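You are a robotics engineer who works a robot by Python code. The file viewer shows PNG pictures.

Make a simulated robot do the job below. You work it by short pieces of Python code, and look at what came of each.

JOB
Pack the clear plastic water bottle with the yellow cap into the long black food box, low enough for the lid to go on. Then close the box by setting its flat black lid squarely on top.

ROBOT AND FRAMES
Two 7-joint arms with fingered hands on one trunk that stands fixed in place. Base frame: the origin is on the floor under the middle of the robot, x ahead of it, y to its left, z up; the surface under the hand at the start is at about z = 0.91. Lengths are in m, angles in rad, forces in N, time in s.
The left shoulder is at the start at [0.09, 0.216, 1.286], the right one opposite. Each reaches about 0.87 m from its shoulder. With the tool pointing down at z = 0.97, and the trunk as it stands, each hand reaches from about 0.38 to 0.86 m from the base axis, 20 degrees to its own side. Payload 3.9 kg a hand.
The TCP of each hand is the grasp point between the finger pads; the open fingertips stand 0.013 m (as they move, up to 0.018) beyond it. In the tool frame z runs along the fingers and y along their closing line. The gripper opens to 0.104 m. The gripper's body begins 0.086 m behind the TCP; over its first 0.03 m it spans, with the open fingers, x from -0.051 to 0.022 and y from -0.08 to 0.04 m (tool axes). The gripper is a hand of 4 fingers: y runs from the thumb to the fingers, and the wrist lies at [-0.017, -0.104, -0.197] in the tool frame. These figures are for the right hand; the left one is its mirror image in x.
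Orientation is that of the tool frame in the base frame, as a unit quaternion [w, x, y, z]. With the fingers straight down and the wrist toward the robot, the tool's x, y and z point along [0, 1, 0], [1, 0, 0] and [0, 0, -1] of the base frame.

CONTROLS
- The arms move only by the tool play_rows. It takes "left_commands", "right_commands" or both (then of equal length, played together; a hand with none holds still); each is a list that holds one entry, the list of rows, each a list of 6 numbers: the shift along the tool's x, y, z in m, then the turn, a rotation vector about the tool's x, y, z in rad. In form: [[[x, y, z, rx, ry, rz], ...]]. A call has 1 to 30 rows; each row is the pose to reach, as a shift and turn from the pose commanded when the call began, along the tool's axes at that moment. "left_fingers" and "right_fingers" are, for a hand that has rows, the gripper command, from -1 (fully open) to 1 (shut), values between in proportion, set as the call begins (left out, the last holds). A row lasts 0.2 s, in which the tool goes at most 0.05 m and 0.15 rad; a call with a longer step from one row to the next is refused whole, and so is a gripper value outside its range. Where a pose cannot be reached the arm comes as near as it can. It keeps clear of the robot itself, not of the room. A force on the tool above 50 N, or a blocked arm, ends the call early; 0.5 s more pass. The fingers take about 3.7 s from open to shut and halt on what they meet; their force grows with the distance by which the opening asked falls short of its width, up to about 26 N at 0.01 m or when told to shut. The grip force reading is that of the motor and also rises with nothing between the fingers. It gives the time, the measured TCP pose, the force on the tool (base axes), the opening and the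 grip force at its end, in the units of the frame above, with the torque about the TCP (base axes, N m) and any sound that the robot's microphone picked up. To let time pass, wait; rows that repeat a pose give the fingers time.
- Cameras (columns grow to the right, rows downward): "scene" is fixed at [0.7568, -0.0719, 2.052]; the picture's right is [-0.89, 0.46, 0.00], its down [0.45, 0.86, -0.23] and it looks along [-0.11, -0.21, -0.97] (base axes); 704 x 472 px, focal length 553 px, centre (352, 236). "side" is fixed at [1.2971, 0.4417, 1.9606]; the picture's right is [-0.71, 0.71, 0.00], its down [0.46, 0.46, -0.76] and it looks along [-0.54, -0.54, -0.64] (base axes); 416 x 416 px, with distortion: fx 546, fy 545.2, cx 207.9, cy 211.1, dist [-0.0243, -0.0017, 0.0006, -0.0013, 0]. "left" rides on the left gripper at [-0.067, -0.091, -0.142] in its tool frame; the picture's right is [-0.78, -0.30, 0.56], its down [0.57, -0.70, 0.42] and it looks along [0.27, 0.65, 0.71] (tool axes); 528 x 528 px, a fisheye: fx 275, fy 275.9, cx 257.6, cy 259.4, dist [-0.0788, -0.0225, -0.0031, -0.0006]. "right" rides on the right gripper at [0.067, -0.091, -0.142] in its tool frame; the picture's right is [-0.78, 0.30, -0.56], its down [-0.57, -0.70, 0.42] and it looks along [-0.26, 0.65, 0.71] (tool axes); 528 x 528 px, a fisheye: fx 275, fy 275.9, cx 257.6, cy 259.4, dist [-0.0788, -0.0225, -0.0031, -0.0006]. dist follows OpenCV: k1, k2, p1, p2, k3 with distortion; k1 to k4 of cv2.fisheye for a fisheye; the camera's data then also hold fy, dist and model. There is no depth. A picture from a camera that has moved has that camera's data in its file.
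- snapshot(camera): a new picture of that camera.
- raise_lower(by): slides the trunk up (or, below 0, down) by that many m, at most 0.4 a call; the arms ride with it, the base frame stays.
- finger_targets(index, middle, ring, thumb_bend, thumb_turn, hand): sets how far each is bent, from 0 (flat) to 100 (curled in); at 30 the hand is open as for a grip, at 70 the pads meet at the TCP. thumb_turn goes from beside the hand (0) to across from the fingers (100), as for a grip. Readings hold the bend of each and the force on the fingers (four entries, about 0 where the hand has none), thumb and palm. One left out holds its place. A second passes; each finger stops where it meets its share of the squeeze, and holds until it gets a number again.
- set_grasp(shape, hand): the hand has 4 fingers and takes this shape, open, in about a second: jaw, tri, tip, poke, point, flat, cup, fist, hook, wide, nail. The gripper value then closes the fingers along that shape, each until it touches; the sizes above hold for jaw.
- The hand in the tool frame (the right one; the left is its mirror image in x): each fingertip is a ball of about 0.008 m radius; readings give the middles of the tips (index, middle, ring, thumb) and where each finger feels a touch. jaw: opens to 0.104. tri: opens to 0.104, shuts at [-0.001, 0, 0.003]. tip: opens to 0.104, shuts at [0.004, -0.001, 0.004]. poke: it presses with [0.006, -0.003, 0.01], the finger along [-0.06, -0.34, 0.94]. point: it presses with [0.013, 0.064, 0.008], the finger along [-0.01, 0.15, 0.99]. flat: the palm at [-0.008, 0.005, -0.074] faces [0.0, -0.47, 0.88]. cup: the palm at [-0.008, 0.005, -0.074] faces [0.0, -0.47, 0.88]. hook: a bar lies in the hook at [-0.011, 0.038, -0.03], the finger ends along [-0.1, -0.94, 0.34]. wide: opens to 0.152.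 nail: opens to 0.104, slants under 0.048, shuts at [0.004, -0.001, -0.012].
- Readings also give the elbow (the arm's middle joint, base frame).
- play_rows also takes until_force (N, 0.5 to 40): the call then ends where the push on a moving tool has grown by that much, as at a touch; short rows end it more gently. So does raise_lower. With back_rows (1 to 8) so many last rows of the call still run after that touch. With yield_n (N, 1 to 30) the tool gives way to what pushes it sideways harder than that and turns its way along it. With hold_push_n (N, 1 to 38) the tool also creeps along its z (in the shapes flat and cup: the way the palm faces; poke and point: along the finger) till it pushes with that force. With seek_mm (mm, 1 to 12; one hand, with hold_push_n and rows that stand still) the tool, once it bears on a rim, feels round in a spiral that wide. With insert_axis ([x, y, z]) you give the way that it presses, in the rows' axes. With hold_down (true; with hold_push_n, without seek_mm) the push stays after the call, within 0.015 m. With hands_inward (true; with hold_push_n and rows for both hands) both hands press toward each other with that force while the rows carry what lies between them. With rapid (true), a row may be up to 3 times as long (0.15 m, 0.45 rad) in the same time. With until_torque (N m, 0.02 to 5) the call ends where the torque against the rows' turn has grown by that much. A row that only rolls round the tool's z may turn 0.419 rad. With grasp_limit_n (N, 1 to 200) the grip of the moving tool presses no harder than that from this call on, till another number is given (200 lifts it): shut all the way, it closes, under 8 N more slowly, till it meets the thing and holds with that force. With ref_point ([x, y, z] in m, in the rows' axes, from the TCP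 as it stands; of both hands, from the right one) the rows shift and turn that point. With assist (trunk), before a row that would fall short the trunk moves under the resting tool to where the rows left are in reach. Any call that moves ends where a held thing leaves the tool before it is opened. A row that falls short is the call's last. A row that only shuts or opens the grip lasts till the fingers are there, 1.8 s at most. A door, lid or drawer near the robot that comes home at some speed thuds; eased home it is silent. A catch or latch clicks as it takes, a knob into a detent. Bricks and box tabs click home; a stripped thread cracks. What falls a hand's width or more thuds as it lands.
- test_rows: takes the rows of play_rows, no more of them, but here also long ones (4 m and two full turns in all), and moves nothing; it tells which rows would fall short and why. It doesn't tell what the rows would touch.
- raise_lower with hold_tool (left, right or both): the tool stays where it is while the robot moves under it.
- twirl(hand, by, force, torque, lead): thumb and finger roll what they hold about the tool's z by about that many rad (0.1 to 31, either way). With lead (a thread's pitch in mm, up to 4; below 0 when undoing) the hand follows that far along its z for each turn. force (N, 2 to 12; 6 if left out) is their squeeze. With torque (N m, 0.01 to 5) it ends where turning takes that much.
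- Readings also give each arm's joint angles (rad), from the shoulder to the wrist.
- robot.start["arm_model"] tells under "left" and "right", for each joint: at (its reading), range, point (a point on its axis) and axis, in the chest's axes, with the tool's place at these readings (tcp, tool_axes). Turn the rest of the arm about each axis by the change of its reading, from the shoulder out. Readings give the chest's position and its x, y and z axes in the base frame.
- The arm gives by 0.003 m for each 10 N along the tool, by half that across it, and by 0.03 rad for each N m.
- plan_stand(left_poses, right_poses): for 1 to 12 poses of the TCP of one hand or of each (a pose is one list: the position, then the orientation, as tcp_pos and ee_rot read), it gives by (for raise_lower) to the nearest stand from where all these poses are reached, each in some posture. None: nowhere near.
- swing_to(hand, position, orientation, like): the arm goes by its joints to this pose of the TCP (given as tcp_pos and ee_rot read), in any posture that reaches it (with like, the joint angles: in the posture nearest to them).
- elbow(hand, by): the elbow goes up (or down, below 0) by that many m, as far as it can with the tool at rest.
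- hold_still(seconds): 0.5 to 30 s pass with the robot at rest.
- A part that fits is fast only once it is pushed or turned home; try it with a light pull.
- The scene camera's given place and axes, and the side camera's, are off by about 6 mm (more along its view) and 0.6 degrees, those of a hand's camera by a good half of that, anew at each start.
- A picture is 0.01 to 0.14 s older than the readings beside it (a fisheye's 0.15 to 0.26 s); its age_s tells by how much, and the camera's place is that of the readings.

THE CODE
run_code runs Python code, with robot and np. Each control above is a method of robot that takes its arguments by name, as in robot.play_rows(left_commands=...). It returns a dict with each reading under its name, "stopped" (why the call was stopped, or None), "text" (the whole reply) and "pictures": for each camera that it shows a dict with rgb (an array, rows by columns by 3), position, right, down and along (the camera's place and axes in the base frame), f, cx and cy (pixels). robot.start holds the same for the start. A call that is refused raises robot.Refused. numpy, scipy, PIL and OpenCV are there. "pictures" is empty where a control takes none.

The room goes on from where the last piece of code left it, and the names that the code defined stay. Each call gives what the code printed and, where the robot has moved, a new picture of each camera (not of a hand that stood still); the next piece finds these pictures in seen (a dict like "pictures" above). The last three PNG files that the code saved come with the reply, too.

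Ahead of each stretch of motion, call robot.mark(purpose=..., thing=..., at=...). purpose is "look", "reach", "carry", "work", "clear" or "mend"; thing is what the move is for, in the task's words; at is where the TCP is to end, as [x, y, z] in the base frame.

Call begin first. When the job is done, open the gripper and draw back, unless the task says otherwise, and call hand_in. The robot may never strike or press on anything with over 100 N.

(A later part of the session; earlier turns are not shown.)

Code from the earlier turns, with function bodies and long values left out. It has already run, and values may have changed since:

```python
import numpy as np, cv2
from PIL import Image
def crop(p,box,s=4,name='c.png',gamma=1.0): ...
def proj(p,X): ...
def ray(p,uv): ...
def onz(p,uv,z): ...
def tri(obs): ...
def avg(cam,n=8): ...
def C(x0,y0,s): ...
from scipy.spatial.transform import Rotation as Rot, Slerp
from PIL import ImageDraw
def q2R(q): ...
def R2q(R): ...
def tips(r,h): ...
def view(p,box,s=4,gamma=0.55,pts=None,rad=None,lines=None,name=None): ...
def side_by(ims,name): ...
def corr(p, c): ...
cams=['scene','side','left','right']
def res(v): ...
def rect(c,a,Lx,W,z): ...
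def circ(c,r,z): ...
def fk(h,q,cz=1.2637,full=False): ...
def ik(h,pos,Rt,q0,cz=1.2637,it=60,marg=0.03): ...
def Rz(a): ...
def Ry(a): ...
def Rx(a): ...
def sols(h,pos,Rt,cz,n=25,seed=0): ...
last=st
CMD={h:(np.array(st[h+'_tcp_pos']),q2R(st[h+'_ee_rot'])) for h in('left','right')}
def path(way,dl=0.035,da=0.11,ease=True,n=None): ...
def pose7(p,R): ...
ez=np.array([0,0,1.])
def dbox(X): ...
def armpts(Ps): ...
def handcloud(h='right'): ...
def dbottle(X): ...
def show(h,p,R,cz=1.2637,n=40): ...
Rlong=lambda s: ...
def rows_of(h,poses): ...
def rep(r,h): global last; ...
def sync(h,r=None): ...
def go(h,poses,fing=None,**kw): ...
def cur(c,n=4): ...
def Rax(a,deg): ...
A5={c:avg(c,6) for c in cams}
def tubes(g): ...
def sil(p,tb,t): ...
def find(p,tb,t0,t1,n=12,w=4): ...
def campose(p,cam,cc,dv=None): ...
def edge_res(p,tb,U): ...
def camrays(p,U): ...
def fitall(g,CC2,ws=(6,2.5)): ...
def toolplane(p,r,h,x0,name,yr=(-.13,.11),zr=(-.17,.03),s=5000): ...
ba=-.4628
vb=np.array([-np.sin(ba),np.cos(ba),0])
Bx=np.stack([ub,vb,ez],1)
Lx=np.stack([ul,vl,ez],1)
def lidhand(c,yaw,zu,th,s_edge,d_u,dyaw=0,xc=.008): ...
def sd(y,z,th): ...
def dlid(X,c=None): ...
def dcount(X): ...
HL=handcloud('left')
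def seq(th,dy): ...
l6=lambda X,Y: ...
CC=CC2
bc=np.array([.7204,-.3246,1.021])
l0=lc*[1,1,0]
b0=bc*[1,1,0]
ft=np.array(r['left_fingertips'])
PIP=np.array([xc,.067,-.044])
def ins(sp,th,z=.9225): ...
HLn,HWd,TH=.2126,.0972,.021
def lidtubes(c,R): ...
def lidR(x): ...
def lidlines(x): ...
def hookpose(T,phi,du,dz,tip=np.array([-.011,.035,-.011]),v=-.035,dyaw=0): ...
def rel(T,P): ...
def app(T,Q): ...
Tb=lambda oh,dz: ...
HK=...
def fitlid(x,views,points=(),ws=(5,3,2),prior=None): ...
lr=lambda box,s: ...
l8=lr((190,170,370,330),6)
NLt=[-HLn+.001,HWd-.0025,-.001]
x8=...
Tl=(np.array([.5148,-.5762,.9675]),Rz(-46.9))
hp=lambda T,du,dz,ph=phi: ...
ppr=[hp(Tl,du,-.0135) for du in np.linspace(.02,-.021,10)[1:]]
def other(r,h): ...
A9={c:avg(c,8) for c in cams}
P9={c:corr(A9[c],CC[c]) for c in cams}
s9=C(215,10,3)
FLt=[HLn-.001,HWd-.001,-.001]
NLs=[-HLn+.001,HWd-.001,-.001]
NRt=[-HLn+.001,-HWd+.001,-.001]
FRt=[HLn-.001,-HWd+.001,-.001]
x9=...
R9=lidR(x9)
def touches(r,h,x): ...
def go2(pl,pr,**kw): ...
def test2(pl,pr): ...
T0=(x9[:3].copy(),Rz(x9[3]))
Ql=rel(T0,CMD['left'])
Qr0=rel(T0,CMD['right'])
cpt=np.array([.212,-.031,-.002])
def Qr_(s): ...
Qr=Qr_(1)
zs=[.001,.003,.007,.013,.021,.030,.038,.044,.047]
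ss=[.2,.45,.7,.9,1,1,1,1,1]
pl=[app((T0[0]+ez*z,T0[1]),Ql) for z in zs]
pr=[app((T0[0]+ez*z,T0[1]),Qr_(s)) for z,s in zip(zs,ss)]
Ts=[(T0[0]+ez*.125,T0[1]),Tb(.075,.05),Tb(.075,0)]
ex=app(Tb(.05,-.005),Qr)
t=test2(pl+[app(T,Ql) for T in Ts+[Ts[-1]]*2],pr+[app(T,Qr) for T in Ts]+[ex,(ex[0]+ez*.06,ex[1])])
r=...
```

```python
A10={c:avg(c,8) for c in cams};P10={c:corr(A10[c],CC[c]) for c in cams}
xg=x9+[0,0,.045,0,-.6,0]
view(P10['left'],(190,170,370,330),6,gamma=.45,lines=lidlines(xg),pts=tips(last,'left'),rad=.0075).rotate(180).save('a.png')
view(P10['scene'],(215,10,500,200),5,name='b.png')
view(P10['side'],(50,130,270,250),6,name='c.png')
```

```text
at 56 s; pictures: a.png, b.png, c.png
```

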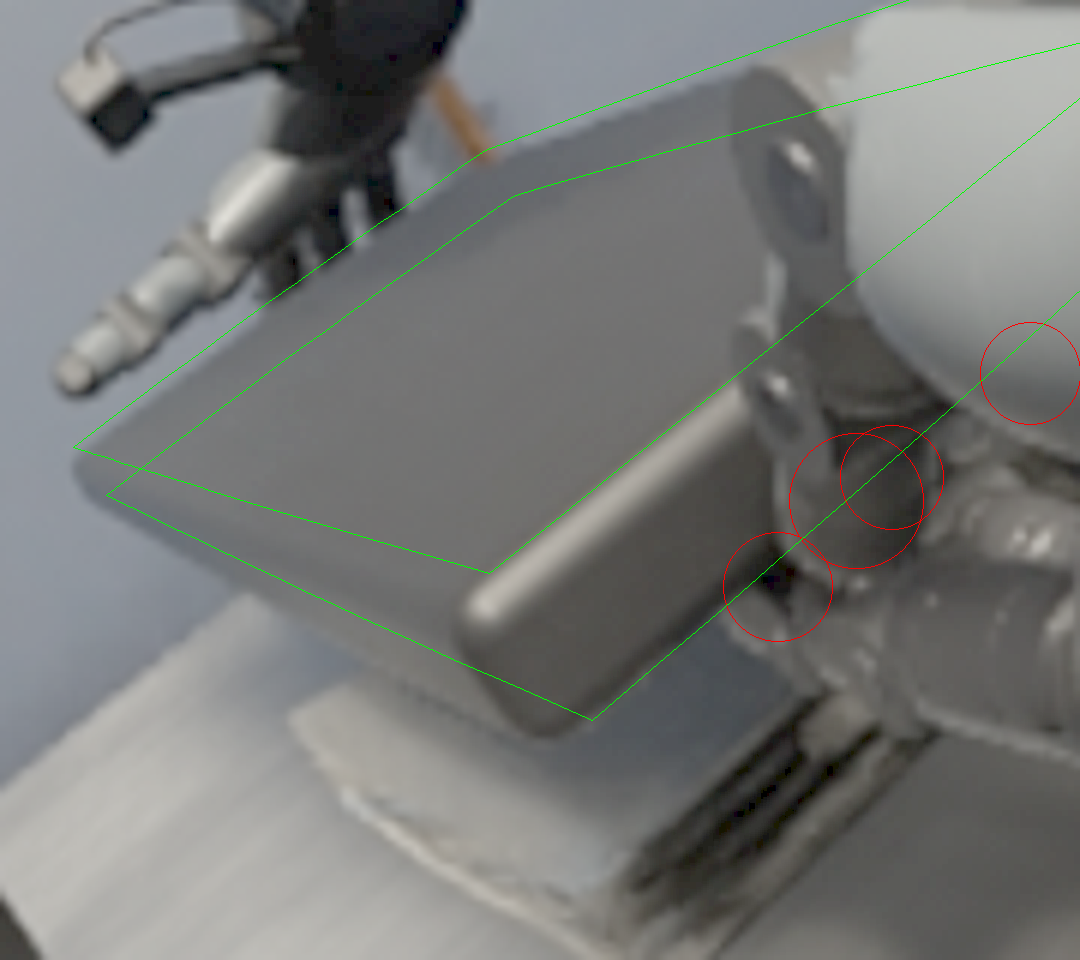

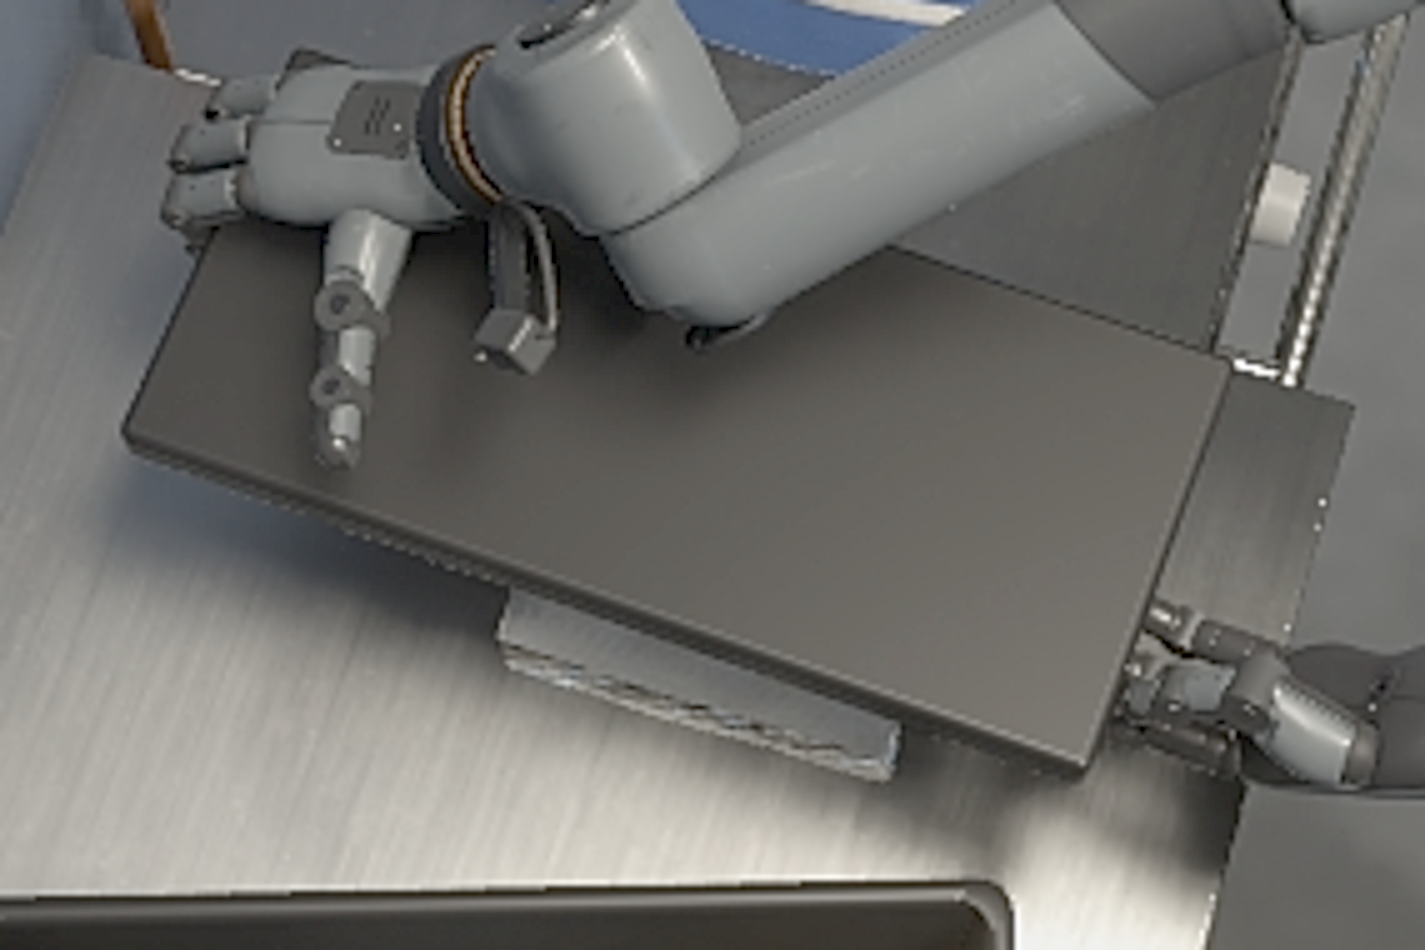

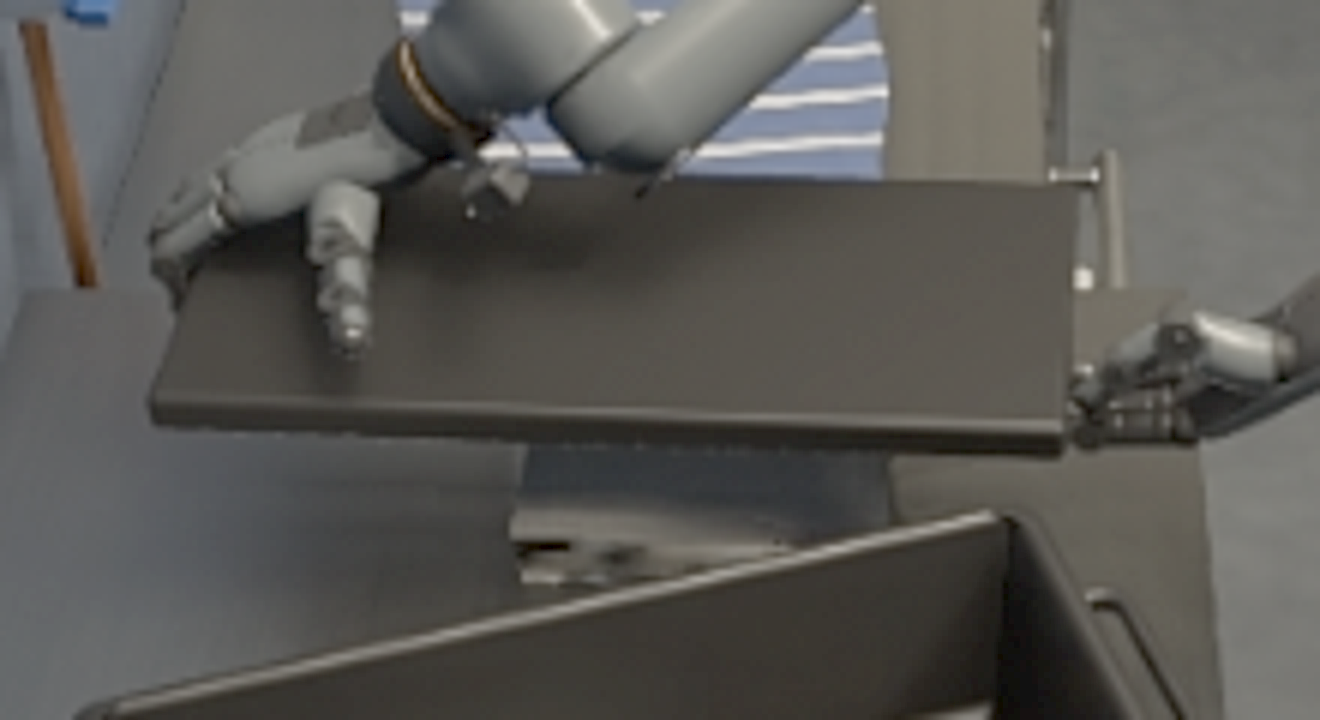

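```python
s10=C(215,10,5);d10=C(50,130,6)
x10=fitlid(xg,[(P10['scene'],[('tF',.65,.95),('tN',.1,.5),('tR',.03,.3),('uL',.03,.12),('uL',.7,.95)]),(P10['side'],[('tR',.05,.4),('tF',.7,.95),('tN',.1,.5),('uL',.8,.98),('uL',.03,.15)])],[(P10['left'],NLt,l8(483,607),2),(P10['scene'],FLt,s10(123,430),1),(P10['scene'],NLs,s10(1086,765),1),(P10['scene'],NRt,s10(1232,364),1),(P10['scene'],FRt,s10(296,48),1),(P10['side'],FLt,d10(150,395),1),(P10['side'],NLs,d10(1063,428),1),(P10['side'],NRt,d10(1078,186),1)],ws=(2,2,2))
R10=lidR(x10);print('left',(tips(last,'left')-x10[:3])@R10+[HLn,0,0]);print('right',(tips(last,'right')-x10[:3])@R10-[HLn,0,0])
print(touches(last,'left',x10),touches(last,'right',x10))
T1=(x10[:3].copy(),R10);Ql=rel(T1,CMD['left']);Qr=rel(T1,CMD['right'])
yb=np.degrees(ba)
Tend=Tb(.078,.035)
way=[T1,(T1[0]+ez*.045+np.array([.008,.016,0]),Rz(x10[3]+1)),(T1[0]*.62+Tend[0]*.38+ez*.062,Rz(x10[3]*.6+yb*.4)),(T1[0]*.2+Tend[0]*.8+ez*.034,Rz(x10[3]*.17+yb*.83)),Tend]
TT=path(way,dl=.018)
for T_ in TT:
    pr_=app(T_,Qr);pl__=app(T_,Ql)
    Xl=np.array([T_[0]+T_[1]@np.array([a_,b_,-.029]) for a_ in np.linspace(-.21,.21,15) for b_ in(-.095,0,.095)])
    Xr=pr_[0]+HK[:12,:3]@pr_[1].T;Xf=pl__[0]+np.vstack([ft,PIP,HL[20:,:3]])@pl__[1].T
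    print(T_[0].round(3),dbox(Xl+ez*.01).min().round(3),(dbox(Xr+ez*.01)-.012).min().round(3),(dbox(Xf+ez*.01)-.012).min().round(3))
print(len(TT),test2([app(T_,Ql) for T_ in TT],[app(T_,Qr) for T_ in TT]))
```

```text
[  0.5079  -0.5646   1.0161 -48.5554  -0.0861  -0.4269] [('tF', 4, -0.5), ('tN', 4, -1.5), ('tR', 4, -0.4), ('uL', 3, -0.9), ('uL', 4, 0.1), ('tR', 4, 0.5), ('tF', 4, -0.1), ('tN', 4, 0.2), ('uL', 4, -0.3), ('uL', 4, -0.9)] [-0.2  1.  -1.1 -0.3  0.1  1.5  1.1 -0.4  0.1 -1.2 -0.6  0.5  0.1  0.9 -0.1  0.4]
left [[ 0.0295  0.0535 -0.0356]
 [ 0.0316  0.0286 -0.0356]
 [ 0.024   0.0037 -0.0347]
 [-0.0114  0.0563 -0.0151]]
right [[-0.0075 -0.0093 -0.0313]
 [-0.0044 -0.0314 -0.0371]
 [-0.0095 -0.0537 -0.0321]
 [-0.0989  0.0846  0.0287]]
[None, array([-0.1808,  0.028 , -0.0289]), array([-0.1885,  0.0034, -0.0281]), array([-0.2137,  0.0615, -0.0173])] [array([ 0.2118, -0.008 , -0.0211]), None, array([ 0.2108, -0.0538, -0.0219]), None]
[ 0.509 -0.563  1.022] 0.057 0.283 0.09
[ 0.51  -0.56   1.034] 0.055 0.28 0.087
[ 0.513 -0.554  1.051] 0.049 0.274 0.082
[ 0.517 -0.545  1.065] 0.044 0.262 0.077
[ 0.524 -0.534  1.077] 0.041 0.247 0.071
[ 0.531 -0.52   1.085] 0.041 0.228 0.065
[ 0.538 -0.505  1.091] 0.043 0.208 0.06
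[ 0.546 -0.49   1.096] 0.046 0.188 0.057
[ 0.554 -0.475  1.099] 0.049 0.167 0.055
[ 0.563 -0.459  1.101] 0.051 0.146 0.055
[ 0.571 -0.444  1.103] 0.053 0.126 0.057
[ 0.579 -0.428  1.105] 0.055 0.106 0.057
[ 0.587 -0.412  1.106] 0.056 0.087 0.059
[ 0.595 -0.397  1.106] 0.056 0.069 0.059
[ 0.603 -0.381  1.105] 0.055 0.053 0.059
[ 0.611 -0.366  1.103] 0.053 0.04 0.058
[ 0.619 -0.35   1.1  ] 0.05 0.034 0.056
[ 0.627 -0.335  1.096] 0.046 0.029 0.053
[ 0.635 -0.32   1.09 ] 0.04 0.023 0.05
[ 0.643 -0.305  1.084] 0.034 0.017 0.046
[ 0.648 -0.295  1.079] 0.029 0.012 0.044
[ 0.651 -0.29   1.077] 0.027 0.01 0.043
22 ['every row is in reach']
at 56 s; pictures: scene, side
```

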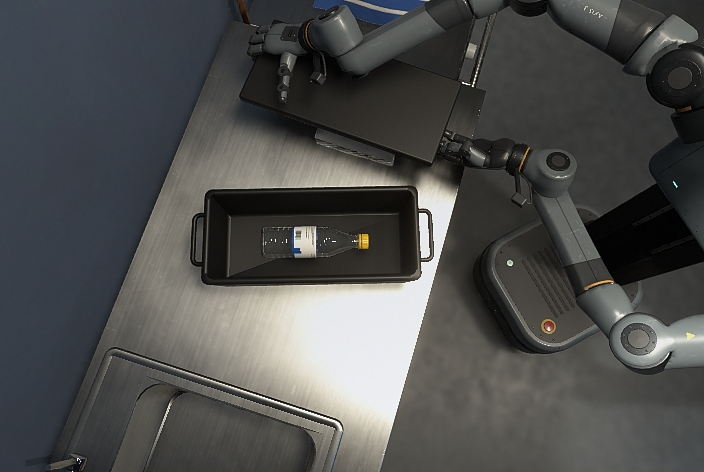

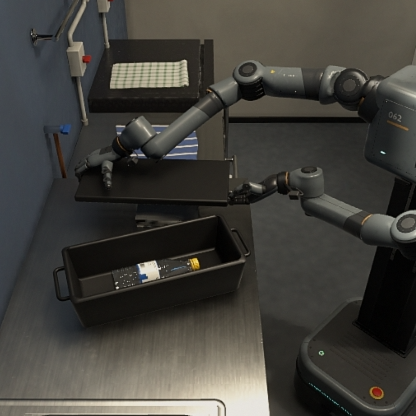

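```python
TT=path(way,dl=.018,n=28)
pl=[app(T_,Ql) for T_ in TT];pr=[app(T_,Qr) for T_ in TT]
t=test2(pl,pr);print(t)
if t[0].startswith('every row'):
    r=go2(pl,pr)
A11={c:avg(c,8) for c in cams};P11={c:corr(A11[c],CC[c]) for c in cams}
xg=np.array([*Tend[0],yb,0,0]);BL=[rect(bc,ba,.42,.194,1.021)]
view(P11['left'],(170,130,400,330),5,gamma=.45,lines=lidlines(xg)+BL).rotate(180).save('a.png')
view(P11['scene'],(180,150,500,310),5,name='b.png')
view(P11['side'],(50,150,310,340),5,name='c.png')
```

```text
['every row is in reach']
stopped: None
time_s: 62.1
left_tcp_pos: [0.4771, -0.1593, 1.1092]
left_ee_rot: [-0.407, 0.251, -0.472, 0.741]
left_ft_force: [-6.1, 3.3, -2.1]
left_ft_torque: [0.28, 0.36, 0.17]
left_width: 0.0297
left_grip_force: 6.4
left_shape: fingers
left_bend: [22.0, 23.0, 23.0, 100.0, 100.0]
left_finger forces: [1.8, 0.7, 0.9, 0.0, 8.4, 0.1]
left_fingertips: [[-0.0131, 0.0706, -0.0015], [0.0109, 0.072, 0.0018], [0.036, 0.0689, -0.0024], [-0.0107, 0.036, -0.0312]]
left_touch: [[-0.0127, 0.0613, -0.0038], [0.0108, 0.0656, 0.0048], [0.0356, 0.0628, 0.0014], [-0.0147, 0.0416, -0.0256]]
left_joint angles: [1.068, 0.496, -1.623, 2.046, -0.438, -1.244, -1.44]
left_elbow: [0.3409, 0.2835, 1.1448]
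right_tcp_pos: [0.7954, -0.3864, 1.0252]
right_ee_rot: [0.059, 0.842, 0.534, 0.044]
right_ft_force: [6.1, -4.5, -2.1]
right_ft_torque: [0.15, 0.31, -0.01]
right_width: 0.1283
right_grip_force: 4.7
right_shape: fingers
right_bend: [58.0, 53.0, 57.0, 0.0, 0.0]
right_finger forces: [6.3, 0.1, 2.4, 0.1, 0.1, 0.0]
right_fingertips: [[0.0113, 0.0347, -0.016], [-0.0114, 0.0374, -0.0093], [-0.0336, 0.0326, -0.0152], [0.1074, -0.0432, -0.0874]]
right_touch: [[0.0126, 0.0435, -0.0245], -, [-0.0334, 0.0423, -0.0248], -]
right_joint angles: [1.107, 0.918, -1.112, 1.066, 0.768, -0.925, 1.063]
right_elbow: [0.3181, -0.3884, 1.2185]
left joints allow a turn about the tool's z of: [2.094, -2.269]
right joints allow a turn about the tool's z of: [0.873, -0.873]
trunk travel left (down, up): [-0.712, 0.228]
chest position: [0.001, -0.0008, 1.2611]
chest axes: [[1.0, 0.0001, -0.0009], [-0.0001, 1.0, 0.0004], [0.0009, -0.0004, 1.0]]
left err [-0.0027  0.0004 -0.004 ] [0.0135 0.0116 0.0015]
right err [ 0.001  -0.0018 -0.0008] [ 0.0054  0.0073 -0.0055]
at 62 s; pictures: scene, right, left, side, a.png, b.png, c.png
```

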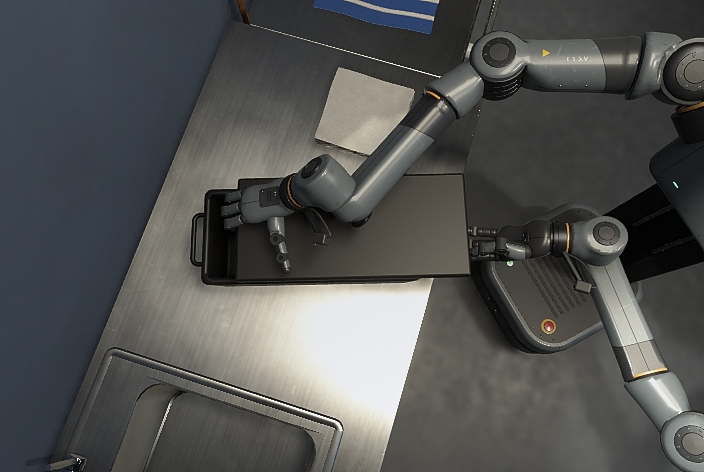

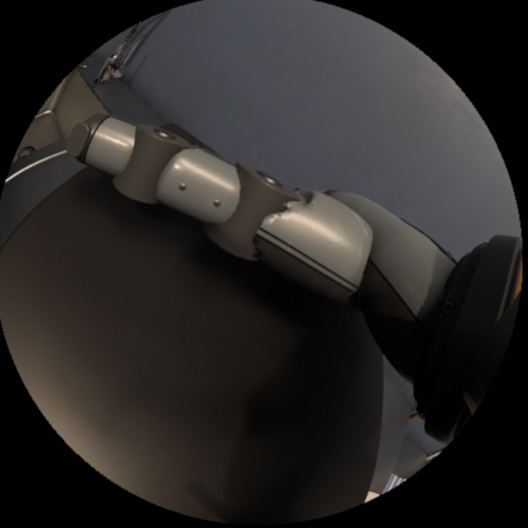

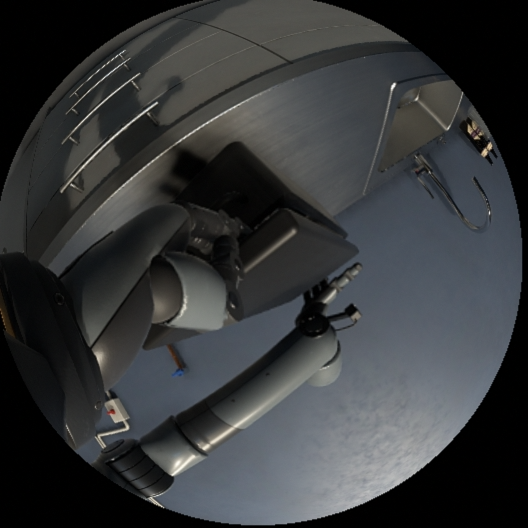

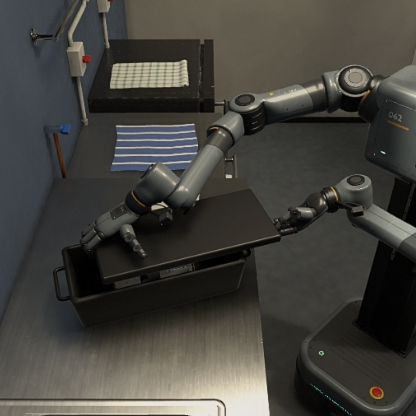

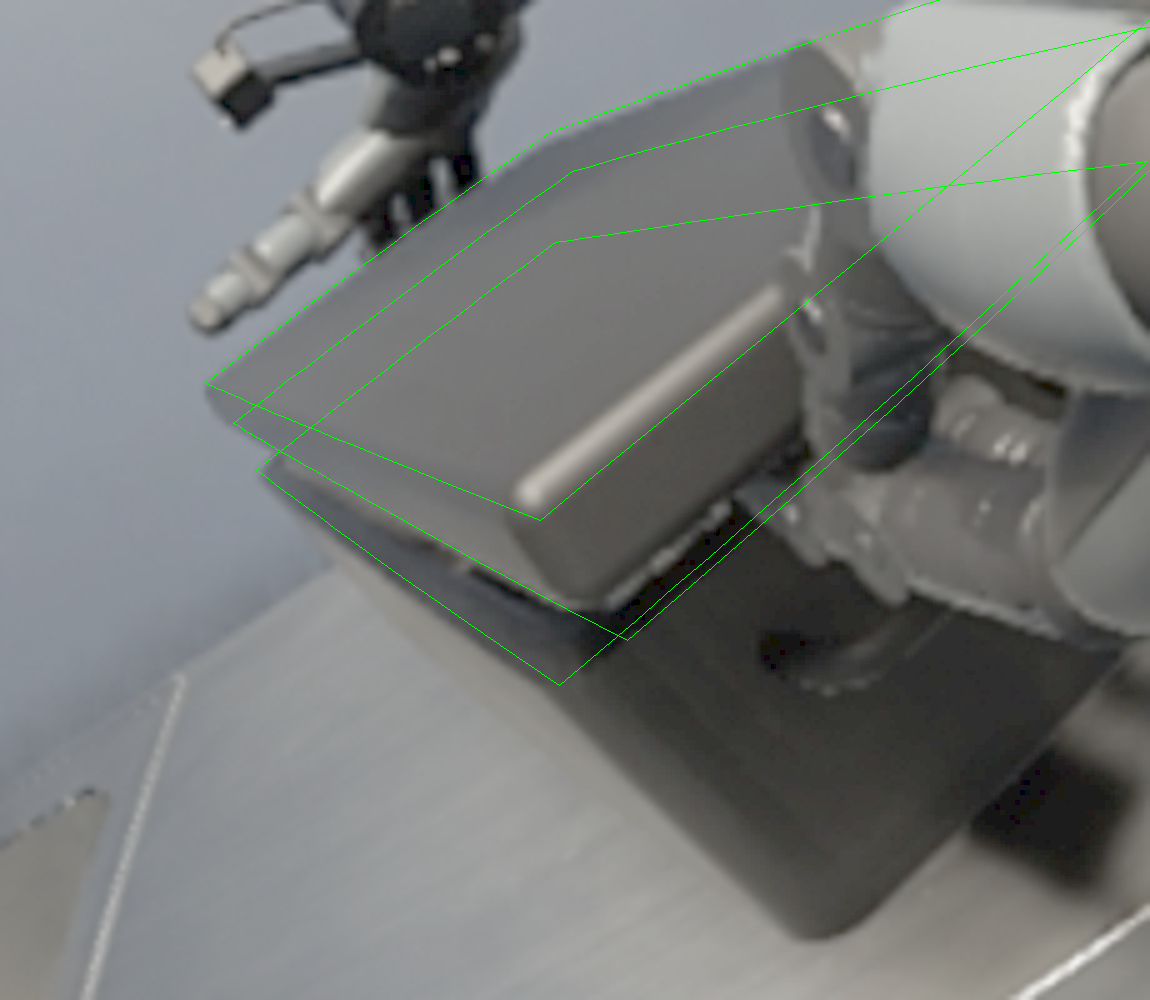

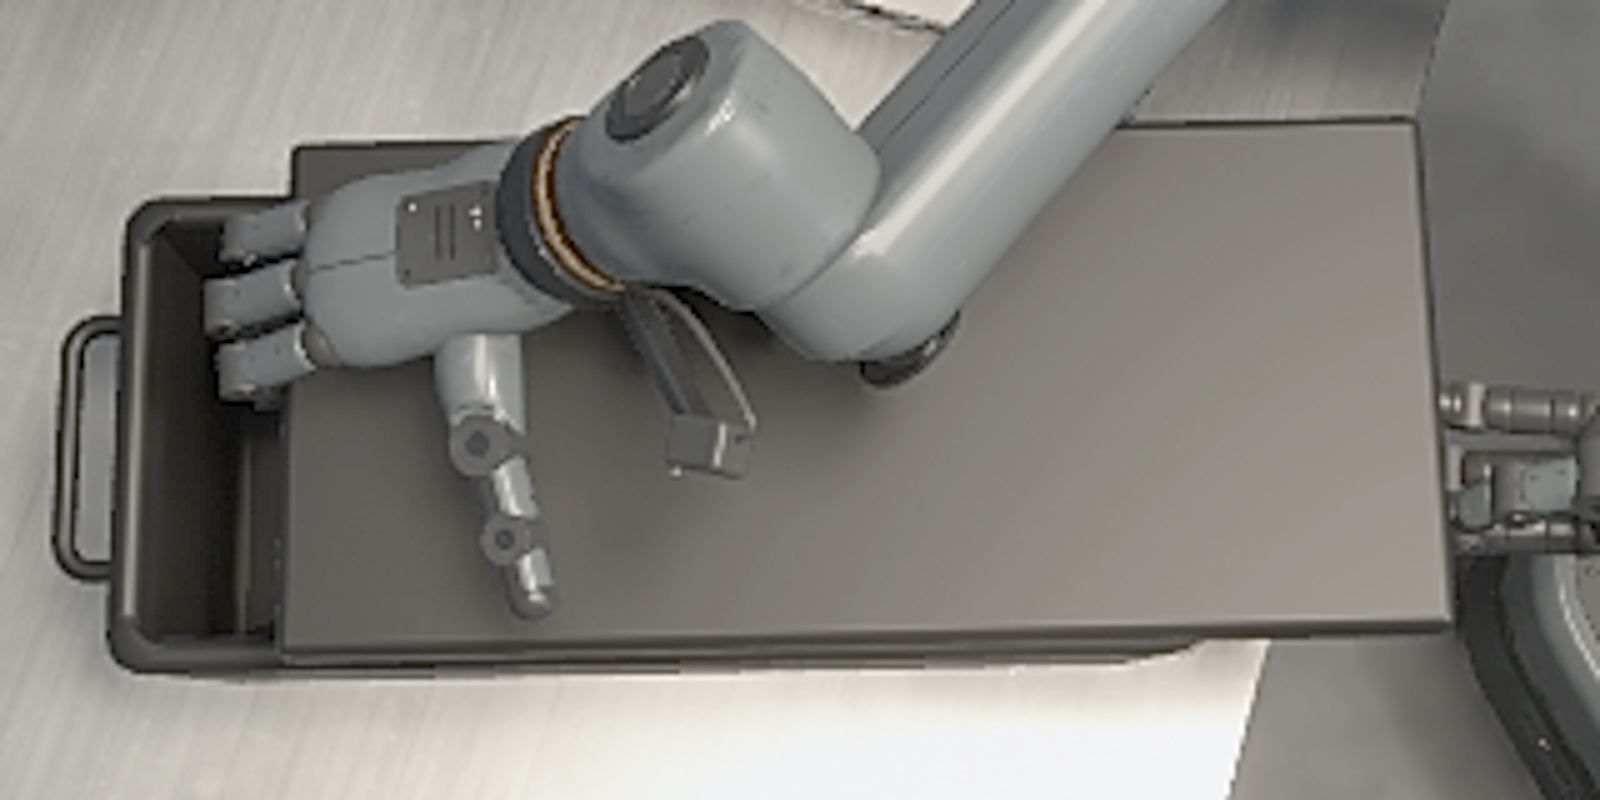

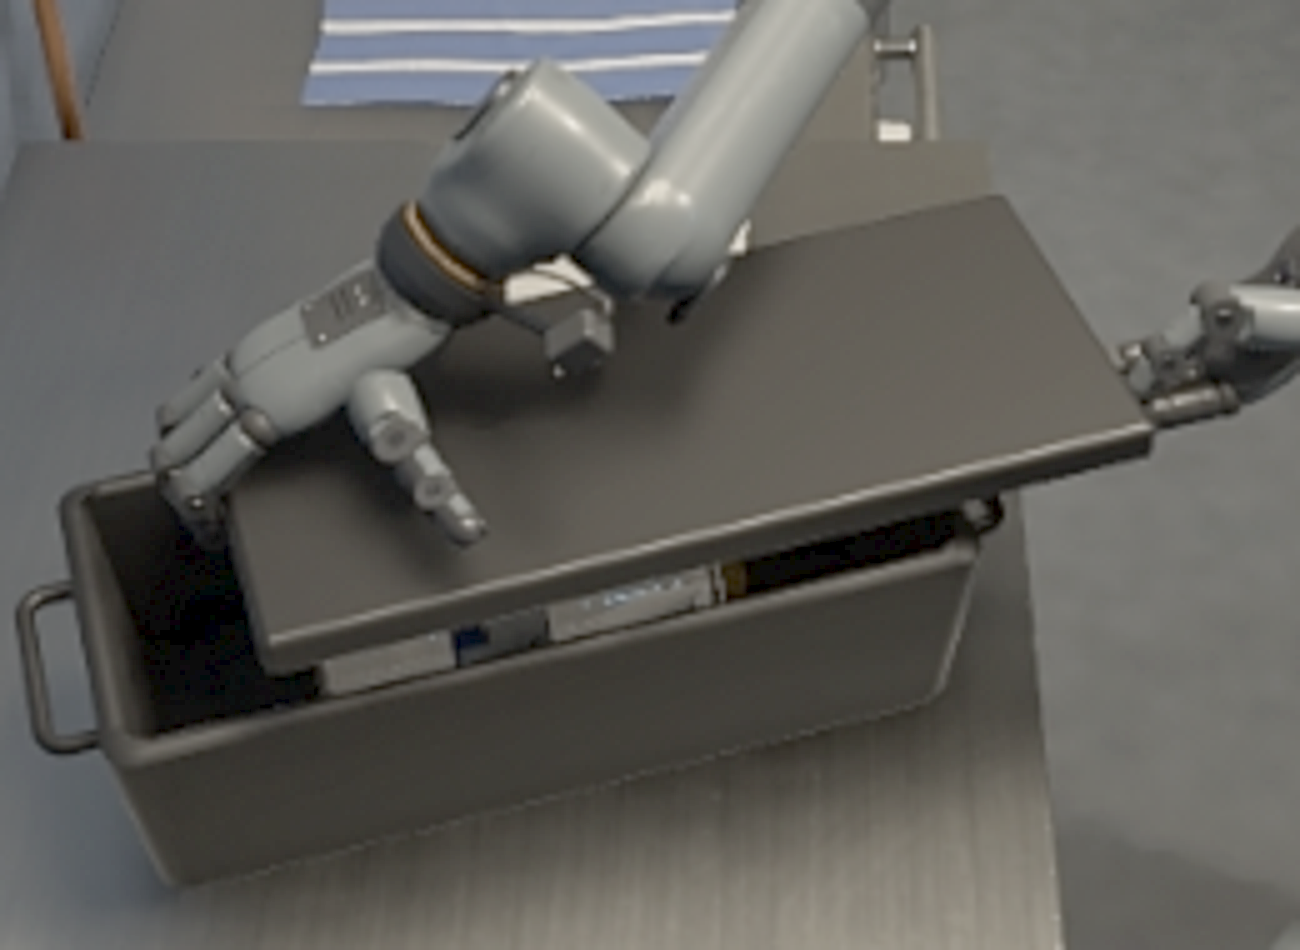

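```python
s11=C(180,150,5);d11=C(50,150,5);l11=lr((170,130,400,330),5)
V11=[(P11['scene'],[('tF',.65,.95),('tN',.1,.45),('tR',.03,.2),('tR',.9,.97),('uL',.02,.14)]),(P11['side'],[('tR',.03,.27),('tF',.6,.9),('tN',.1,.5),('uL',.02,.12)])]
PT=[(P11['scene'],FLt,s11(281,651),1),(P11['scene'],NLs,s11(1452,617),1),(P11['scene'],NRt,s11(1417,119),1),(P11['scene'],FRt,s11(295,147),1),(P11['side'],FLt,d11(268,643),1),(P11['side'],NLs,d11(1153,428),1),(P11['side'],NRt,d11(1001,195),1)]
for extra in([],[(P11['left'],NLt,l11(531,494),2)]):
    x11=fitlid(xg,V11,PT+extra,ws=(2,2,2));R11=lidR(x11)
    print('near/far end in box frame',[((x11[:3]+R11@np.array([i*HLn,0,0])-b0)@Bx).round(4) for i in(-1,1)])
print('left',(tips(last,'left')-b0)@Bx);print('right',(tips(last,'right')-b0)@Bx)
print(touches(last,'left',x11),touches(last,'right',x11))
# box rim seen by the same scene camera
p=corr(A5['scene'],CC['scene'])
def topview(p,z,ur=(-.33,.26),vr=(-.13,.13),s=2700,gam=.5,lines=()):
    uu,vv=np.meshgrid(np.arange(ur[1],ur[0],-1/s),np.arange(vr[0],vr[1],1/s))
    X=b0+np.stack([uu.ravel(),vv.ravel(),np.full(uu.size,z)],1)@Bx.T
    u=proj(p,X).reshape(uu.shape+(2,)).astype(np.float32)
    im=cv2.remap(p['rgb'],u[...,0],u[...,1],cv2.INTER_CUBIC)
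    im=Image.fromarray(((im/255.)**gam*255).astype(np.uint8));d=ImageDraw.Draw(im)
    for a_,b_ in lines:d.rectangle([(ur[1]-a_)*s,(-b_-vr[0])*s,(ur[1]+a_)*s,(b_-vr[0])*s],outline=(0,255,0))
    return im
topview(p,1.017,lines=[(.21,.097),(.196,.083)]).save('a.png')
```

```text
[  0.6493  -0.2917   1.0776 -26.6365   1.4942   0.7918] [('tF', 4, -0.7), ('tN', 4, -1.5), ('tR', 4, -0.2), ('tR', 4, 0.2), ('uL', 4, 0.3), ('tR', 4, 0.5), ('tF', 4, 0.1), ('tN', 4, 0.3), ('uL', 4, -0.1)] [-1.3 -0.2  0.4  1.2  0.2 -0.8 -0.7 -0.3 -1.1  2.1 -0.  -0.2  0.1 -0.2]
near/far end in box frame [array([-0.2908, -0.0018,  1.0832]), array([ 0.1342, -0.0027,  1.0721])]
[  0.6502  -0.2906   1.0778 -26.8416   1.369   -0.6062] [('tF', 3, -0.4), ('tN', 4, -1.4), ('tR', 4, 0.2), ('tR', 4, -0.0), ('uL', 4, -0.7), ('tR', 4, 0.3), ('tF', 4, -0.0), ('tN', 4, 0.3), ('uL', 4, -1.3)] [-1.4  0.2 -0.1  2.6  0.5 -0.2 -1.  -0.6 -1.2  2.9  0.   1.2  0.4 -0.4 -0.8  3.7]
near/far end in box frame [array([-0.2905,  0.0003,  1.0829]), array([ 0.1346, -0.0021,  1.0728])]
left [[-0.2612  0.0499  1.0449]
 [-0.2603  0.0256  1.0448]
 [-0.2682  0.0012  1.0455]
 [-0.3029  0.0519  1.0634]]
right [[ 0.1264 -0.01    1.0462]
 [ 0.1306 -0.0325  1.0397]
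 [ 0.1255 -0.0549  1.0446]
 [ 0.0367  0.0834  1.1065]]
[array([-0.189 ,  0.0502, -0.0295]), array([-0.1819,  0.0259, -0.03  ]), array([-0.1887,  0.0016, -0.0297]), array([-0.2169,  0.055 , -0.0216])] [array([ 0.2123, -0.0063, -0.0169]), None, array([ 0.2124, -0.0523, -0.0178]), None]
at 62 s; pictures: a.png
```

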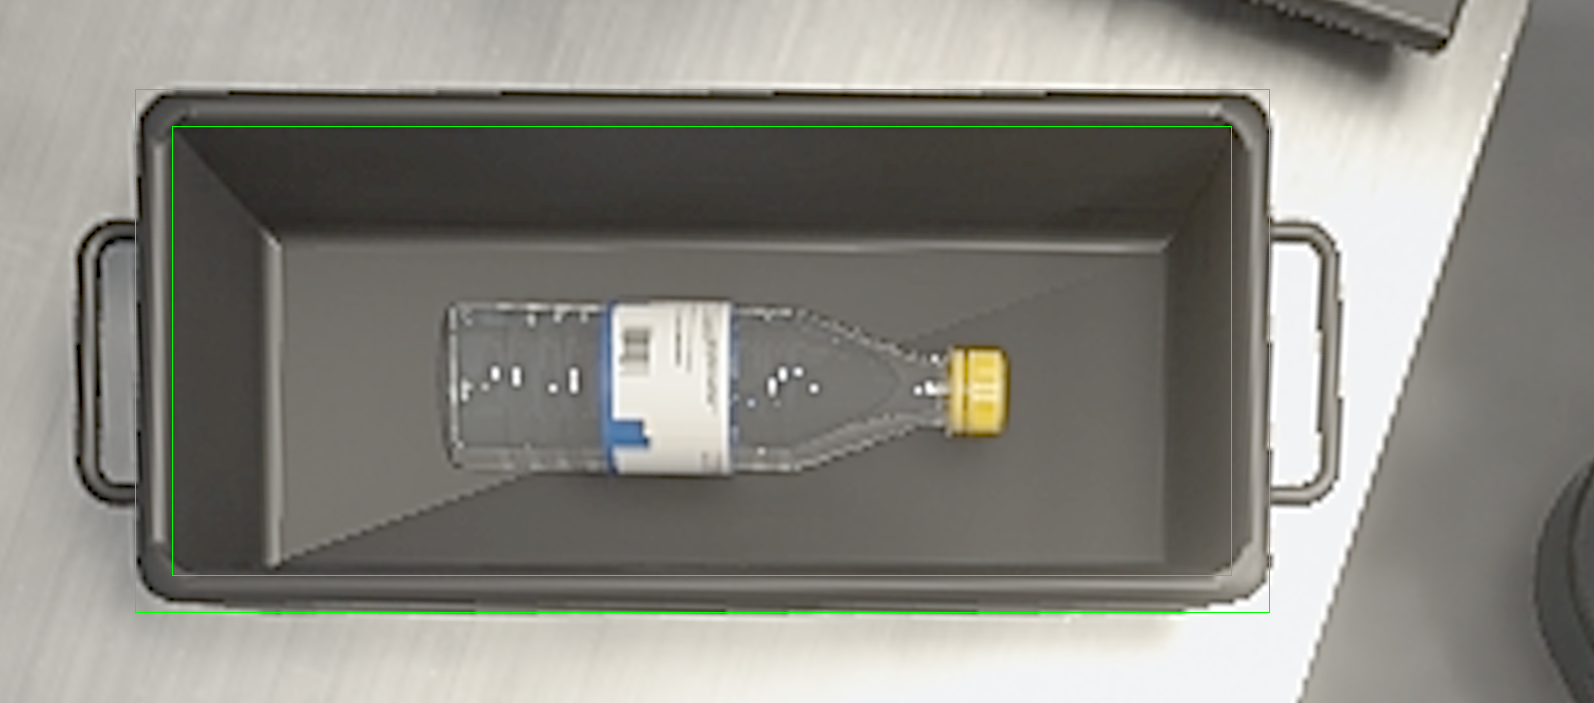

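```python
Tf=(Tend[0]-ez*.039+vb*.0005,Rz(yb+.15)@Ry(.55))
TT=path([Tend,Tf],n=12,ease=False)
r=go2([app(T_,Ql) for T_ in TT],[app(T_,Qr) for T_ in TT],until_force=2.5)
print('left',(tips(last,'left')-b0)@Bx);print('right',(tips(last,'right')-b0)@Bx)
A12={c:avg(c,6) for c in cams};P12={c:corr(A12[c],CC[c]) for c in cams}
view(P12['left'],(170,130,400,330),5,gamma=.45).rotate(180).save('a.png')
topview(P12['scene'],1.043,lines=[(.2126,.097)]).save('b.png')
view(P12['side'],(50,150,310,340),5,name='c.png')
```

```text
stopped: stopped in row 10 (left hand): the force on the tool changed by as much as was asked; the commanded pose now lies on the row's line, as far along as the tool got
time_s: 64.6
left_tcp_pos: [0.4787, -0.1577, 1.0833]
left_ee_rot: [-0.409, 0.253, -0.473, 0.738]
left_ft_force: [-2.9, -0.1, -0.7]
left_ft_torque: [0.06, 0.1, 0.04]
left_width: 0.0303
left_grip_force: 1.2
left_shape: fingers
left_bend: [21.0, 22.0, 22.0, 100.0, 98.0]
left_finger forces: [0.1, 0.1, 0.0, 0.0, 2.9, 0.0]
left_fingertips: [[-0.0148, 0.0714, -0.003], [0.0106, 0.0747, 0.0017], [0.036, 0.0719, -0.0043], [-0.0141, 0.036, -0.0308]]
left_touch: [-, -, -, [-0.0185, 0.042, -0.0232]]
left_joint angles: [1.035, 0.48, -1.658, 1.988, -0.494, -1.223, -1.401]
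left_elbow: [0.3328, 0.2839, 1.1319]
right_tcp_pos: [0.796, -0.3877, 0.9957]
right_ee_rot: [0.057, 0.842, 0.534, 0.043]
right_ft_force: [3.6, -1.5, -1.3]
right_ft_torque: [0.11, 0.17, -0.06]
right_width: 0.128
right_grip_force: 3.0
right_shape: fingers
right_bend: [58.0, 53.0, 57.0, 0.0, 0.0]
right_finger forces: [4.9, 0.0, 0.6, 0.1, 0.0, 0.0]
right_fingertips: [[0.0113, 0.0347, -0.016], [-0.0114, 0.0374, -0.0093], [-0.0324, 0.0322, -0.0148], [0.1074, -0.0432, -0.0874]]
right_touch: [[0.0119, 0.0432, -0.0246], -, [-0.0338, 0.0409, -0.0261], -]
right_joint angles: [1.077, 0.876, -1.119, 1.012, 0.747, -0.881, 1.072]
right_elbow: [0.3193, -0.3823, 1.2057]
left joints allow a turn about the tool's z of: [2.269, -0.873]
right joints allow a turn about the tool's z of: [0.698, -0.698]
trunk travel left (down, up): [-0.712, 0.228]
chest position: [0.0007, -0.0007, 1.2611]
chest axes: [[1.0, -0.0001, -0.0006], [0.0001, 1.0, 0.0004], [0.0006, -0.0004, 1.0]]
stopped in row 10 (left hand): the force on the tool changed by as much as was asked; the commanded pose now lies on the row's line, as far along as the tool got
left err [-0.0013  0.0022  0.0071] [0.0129 0.0065 0.0056]
right err [ 0.0016 -0.0041  0.0103] [ 0.0033  0.0025 -0.0081]
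left [[-0.2617  0.0542  1.0176]
 [-0.2587  0.0283  1.0162]
 [-0.268   0.0038  1.0159]
 [-0.3018  0.0574  1.0378]]
right [[ 0.1276 -0.0109  1.0166]
 [ 0.1318 -0.0334  1.0101]
 [ 0.1263 -0.0546  1.0145]
 [ 0.0382  0.0824  1.0773]]
at 65 s; pictures: scene, right, left, side, a.png, b.png, c.png
```

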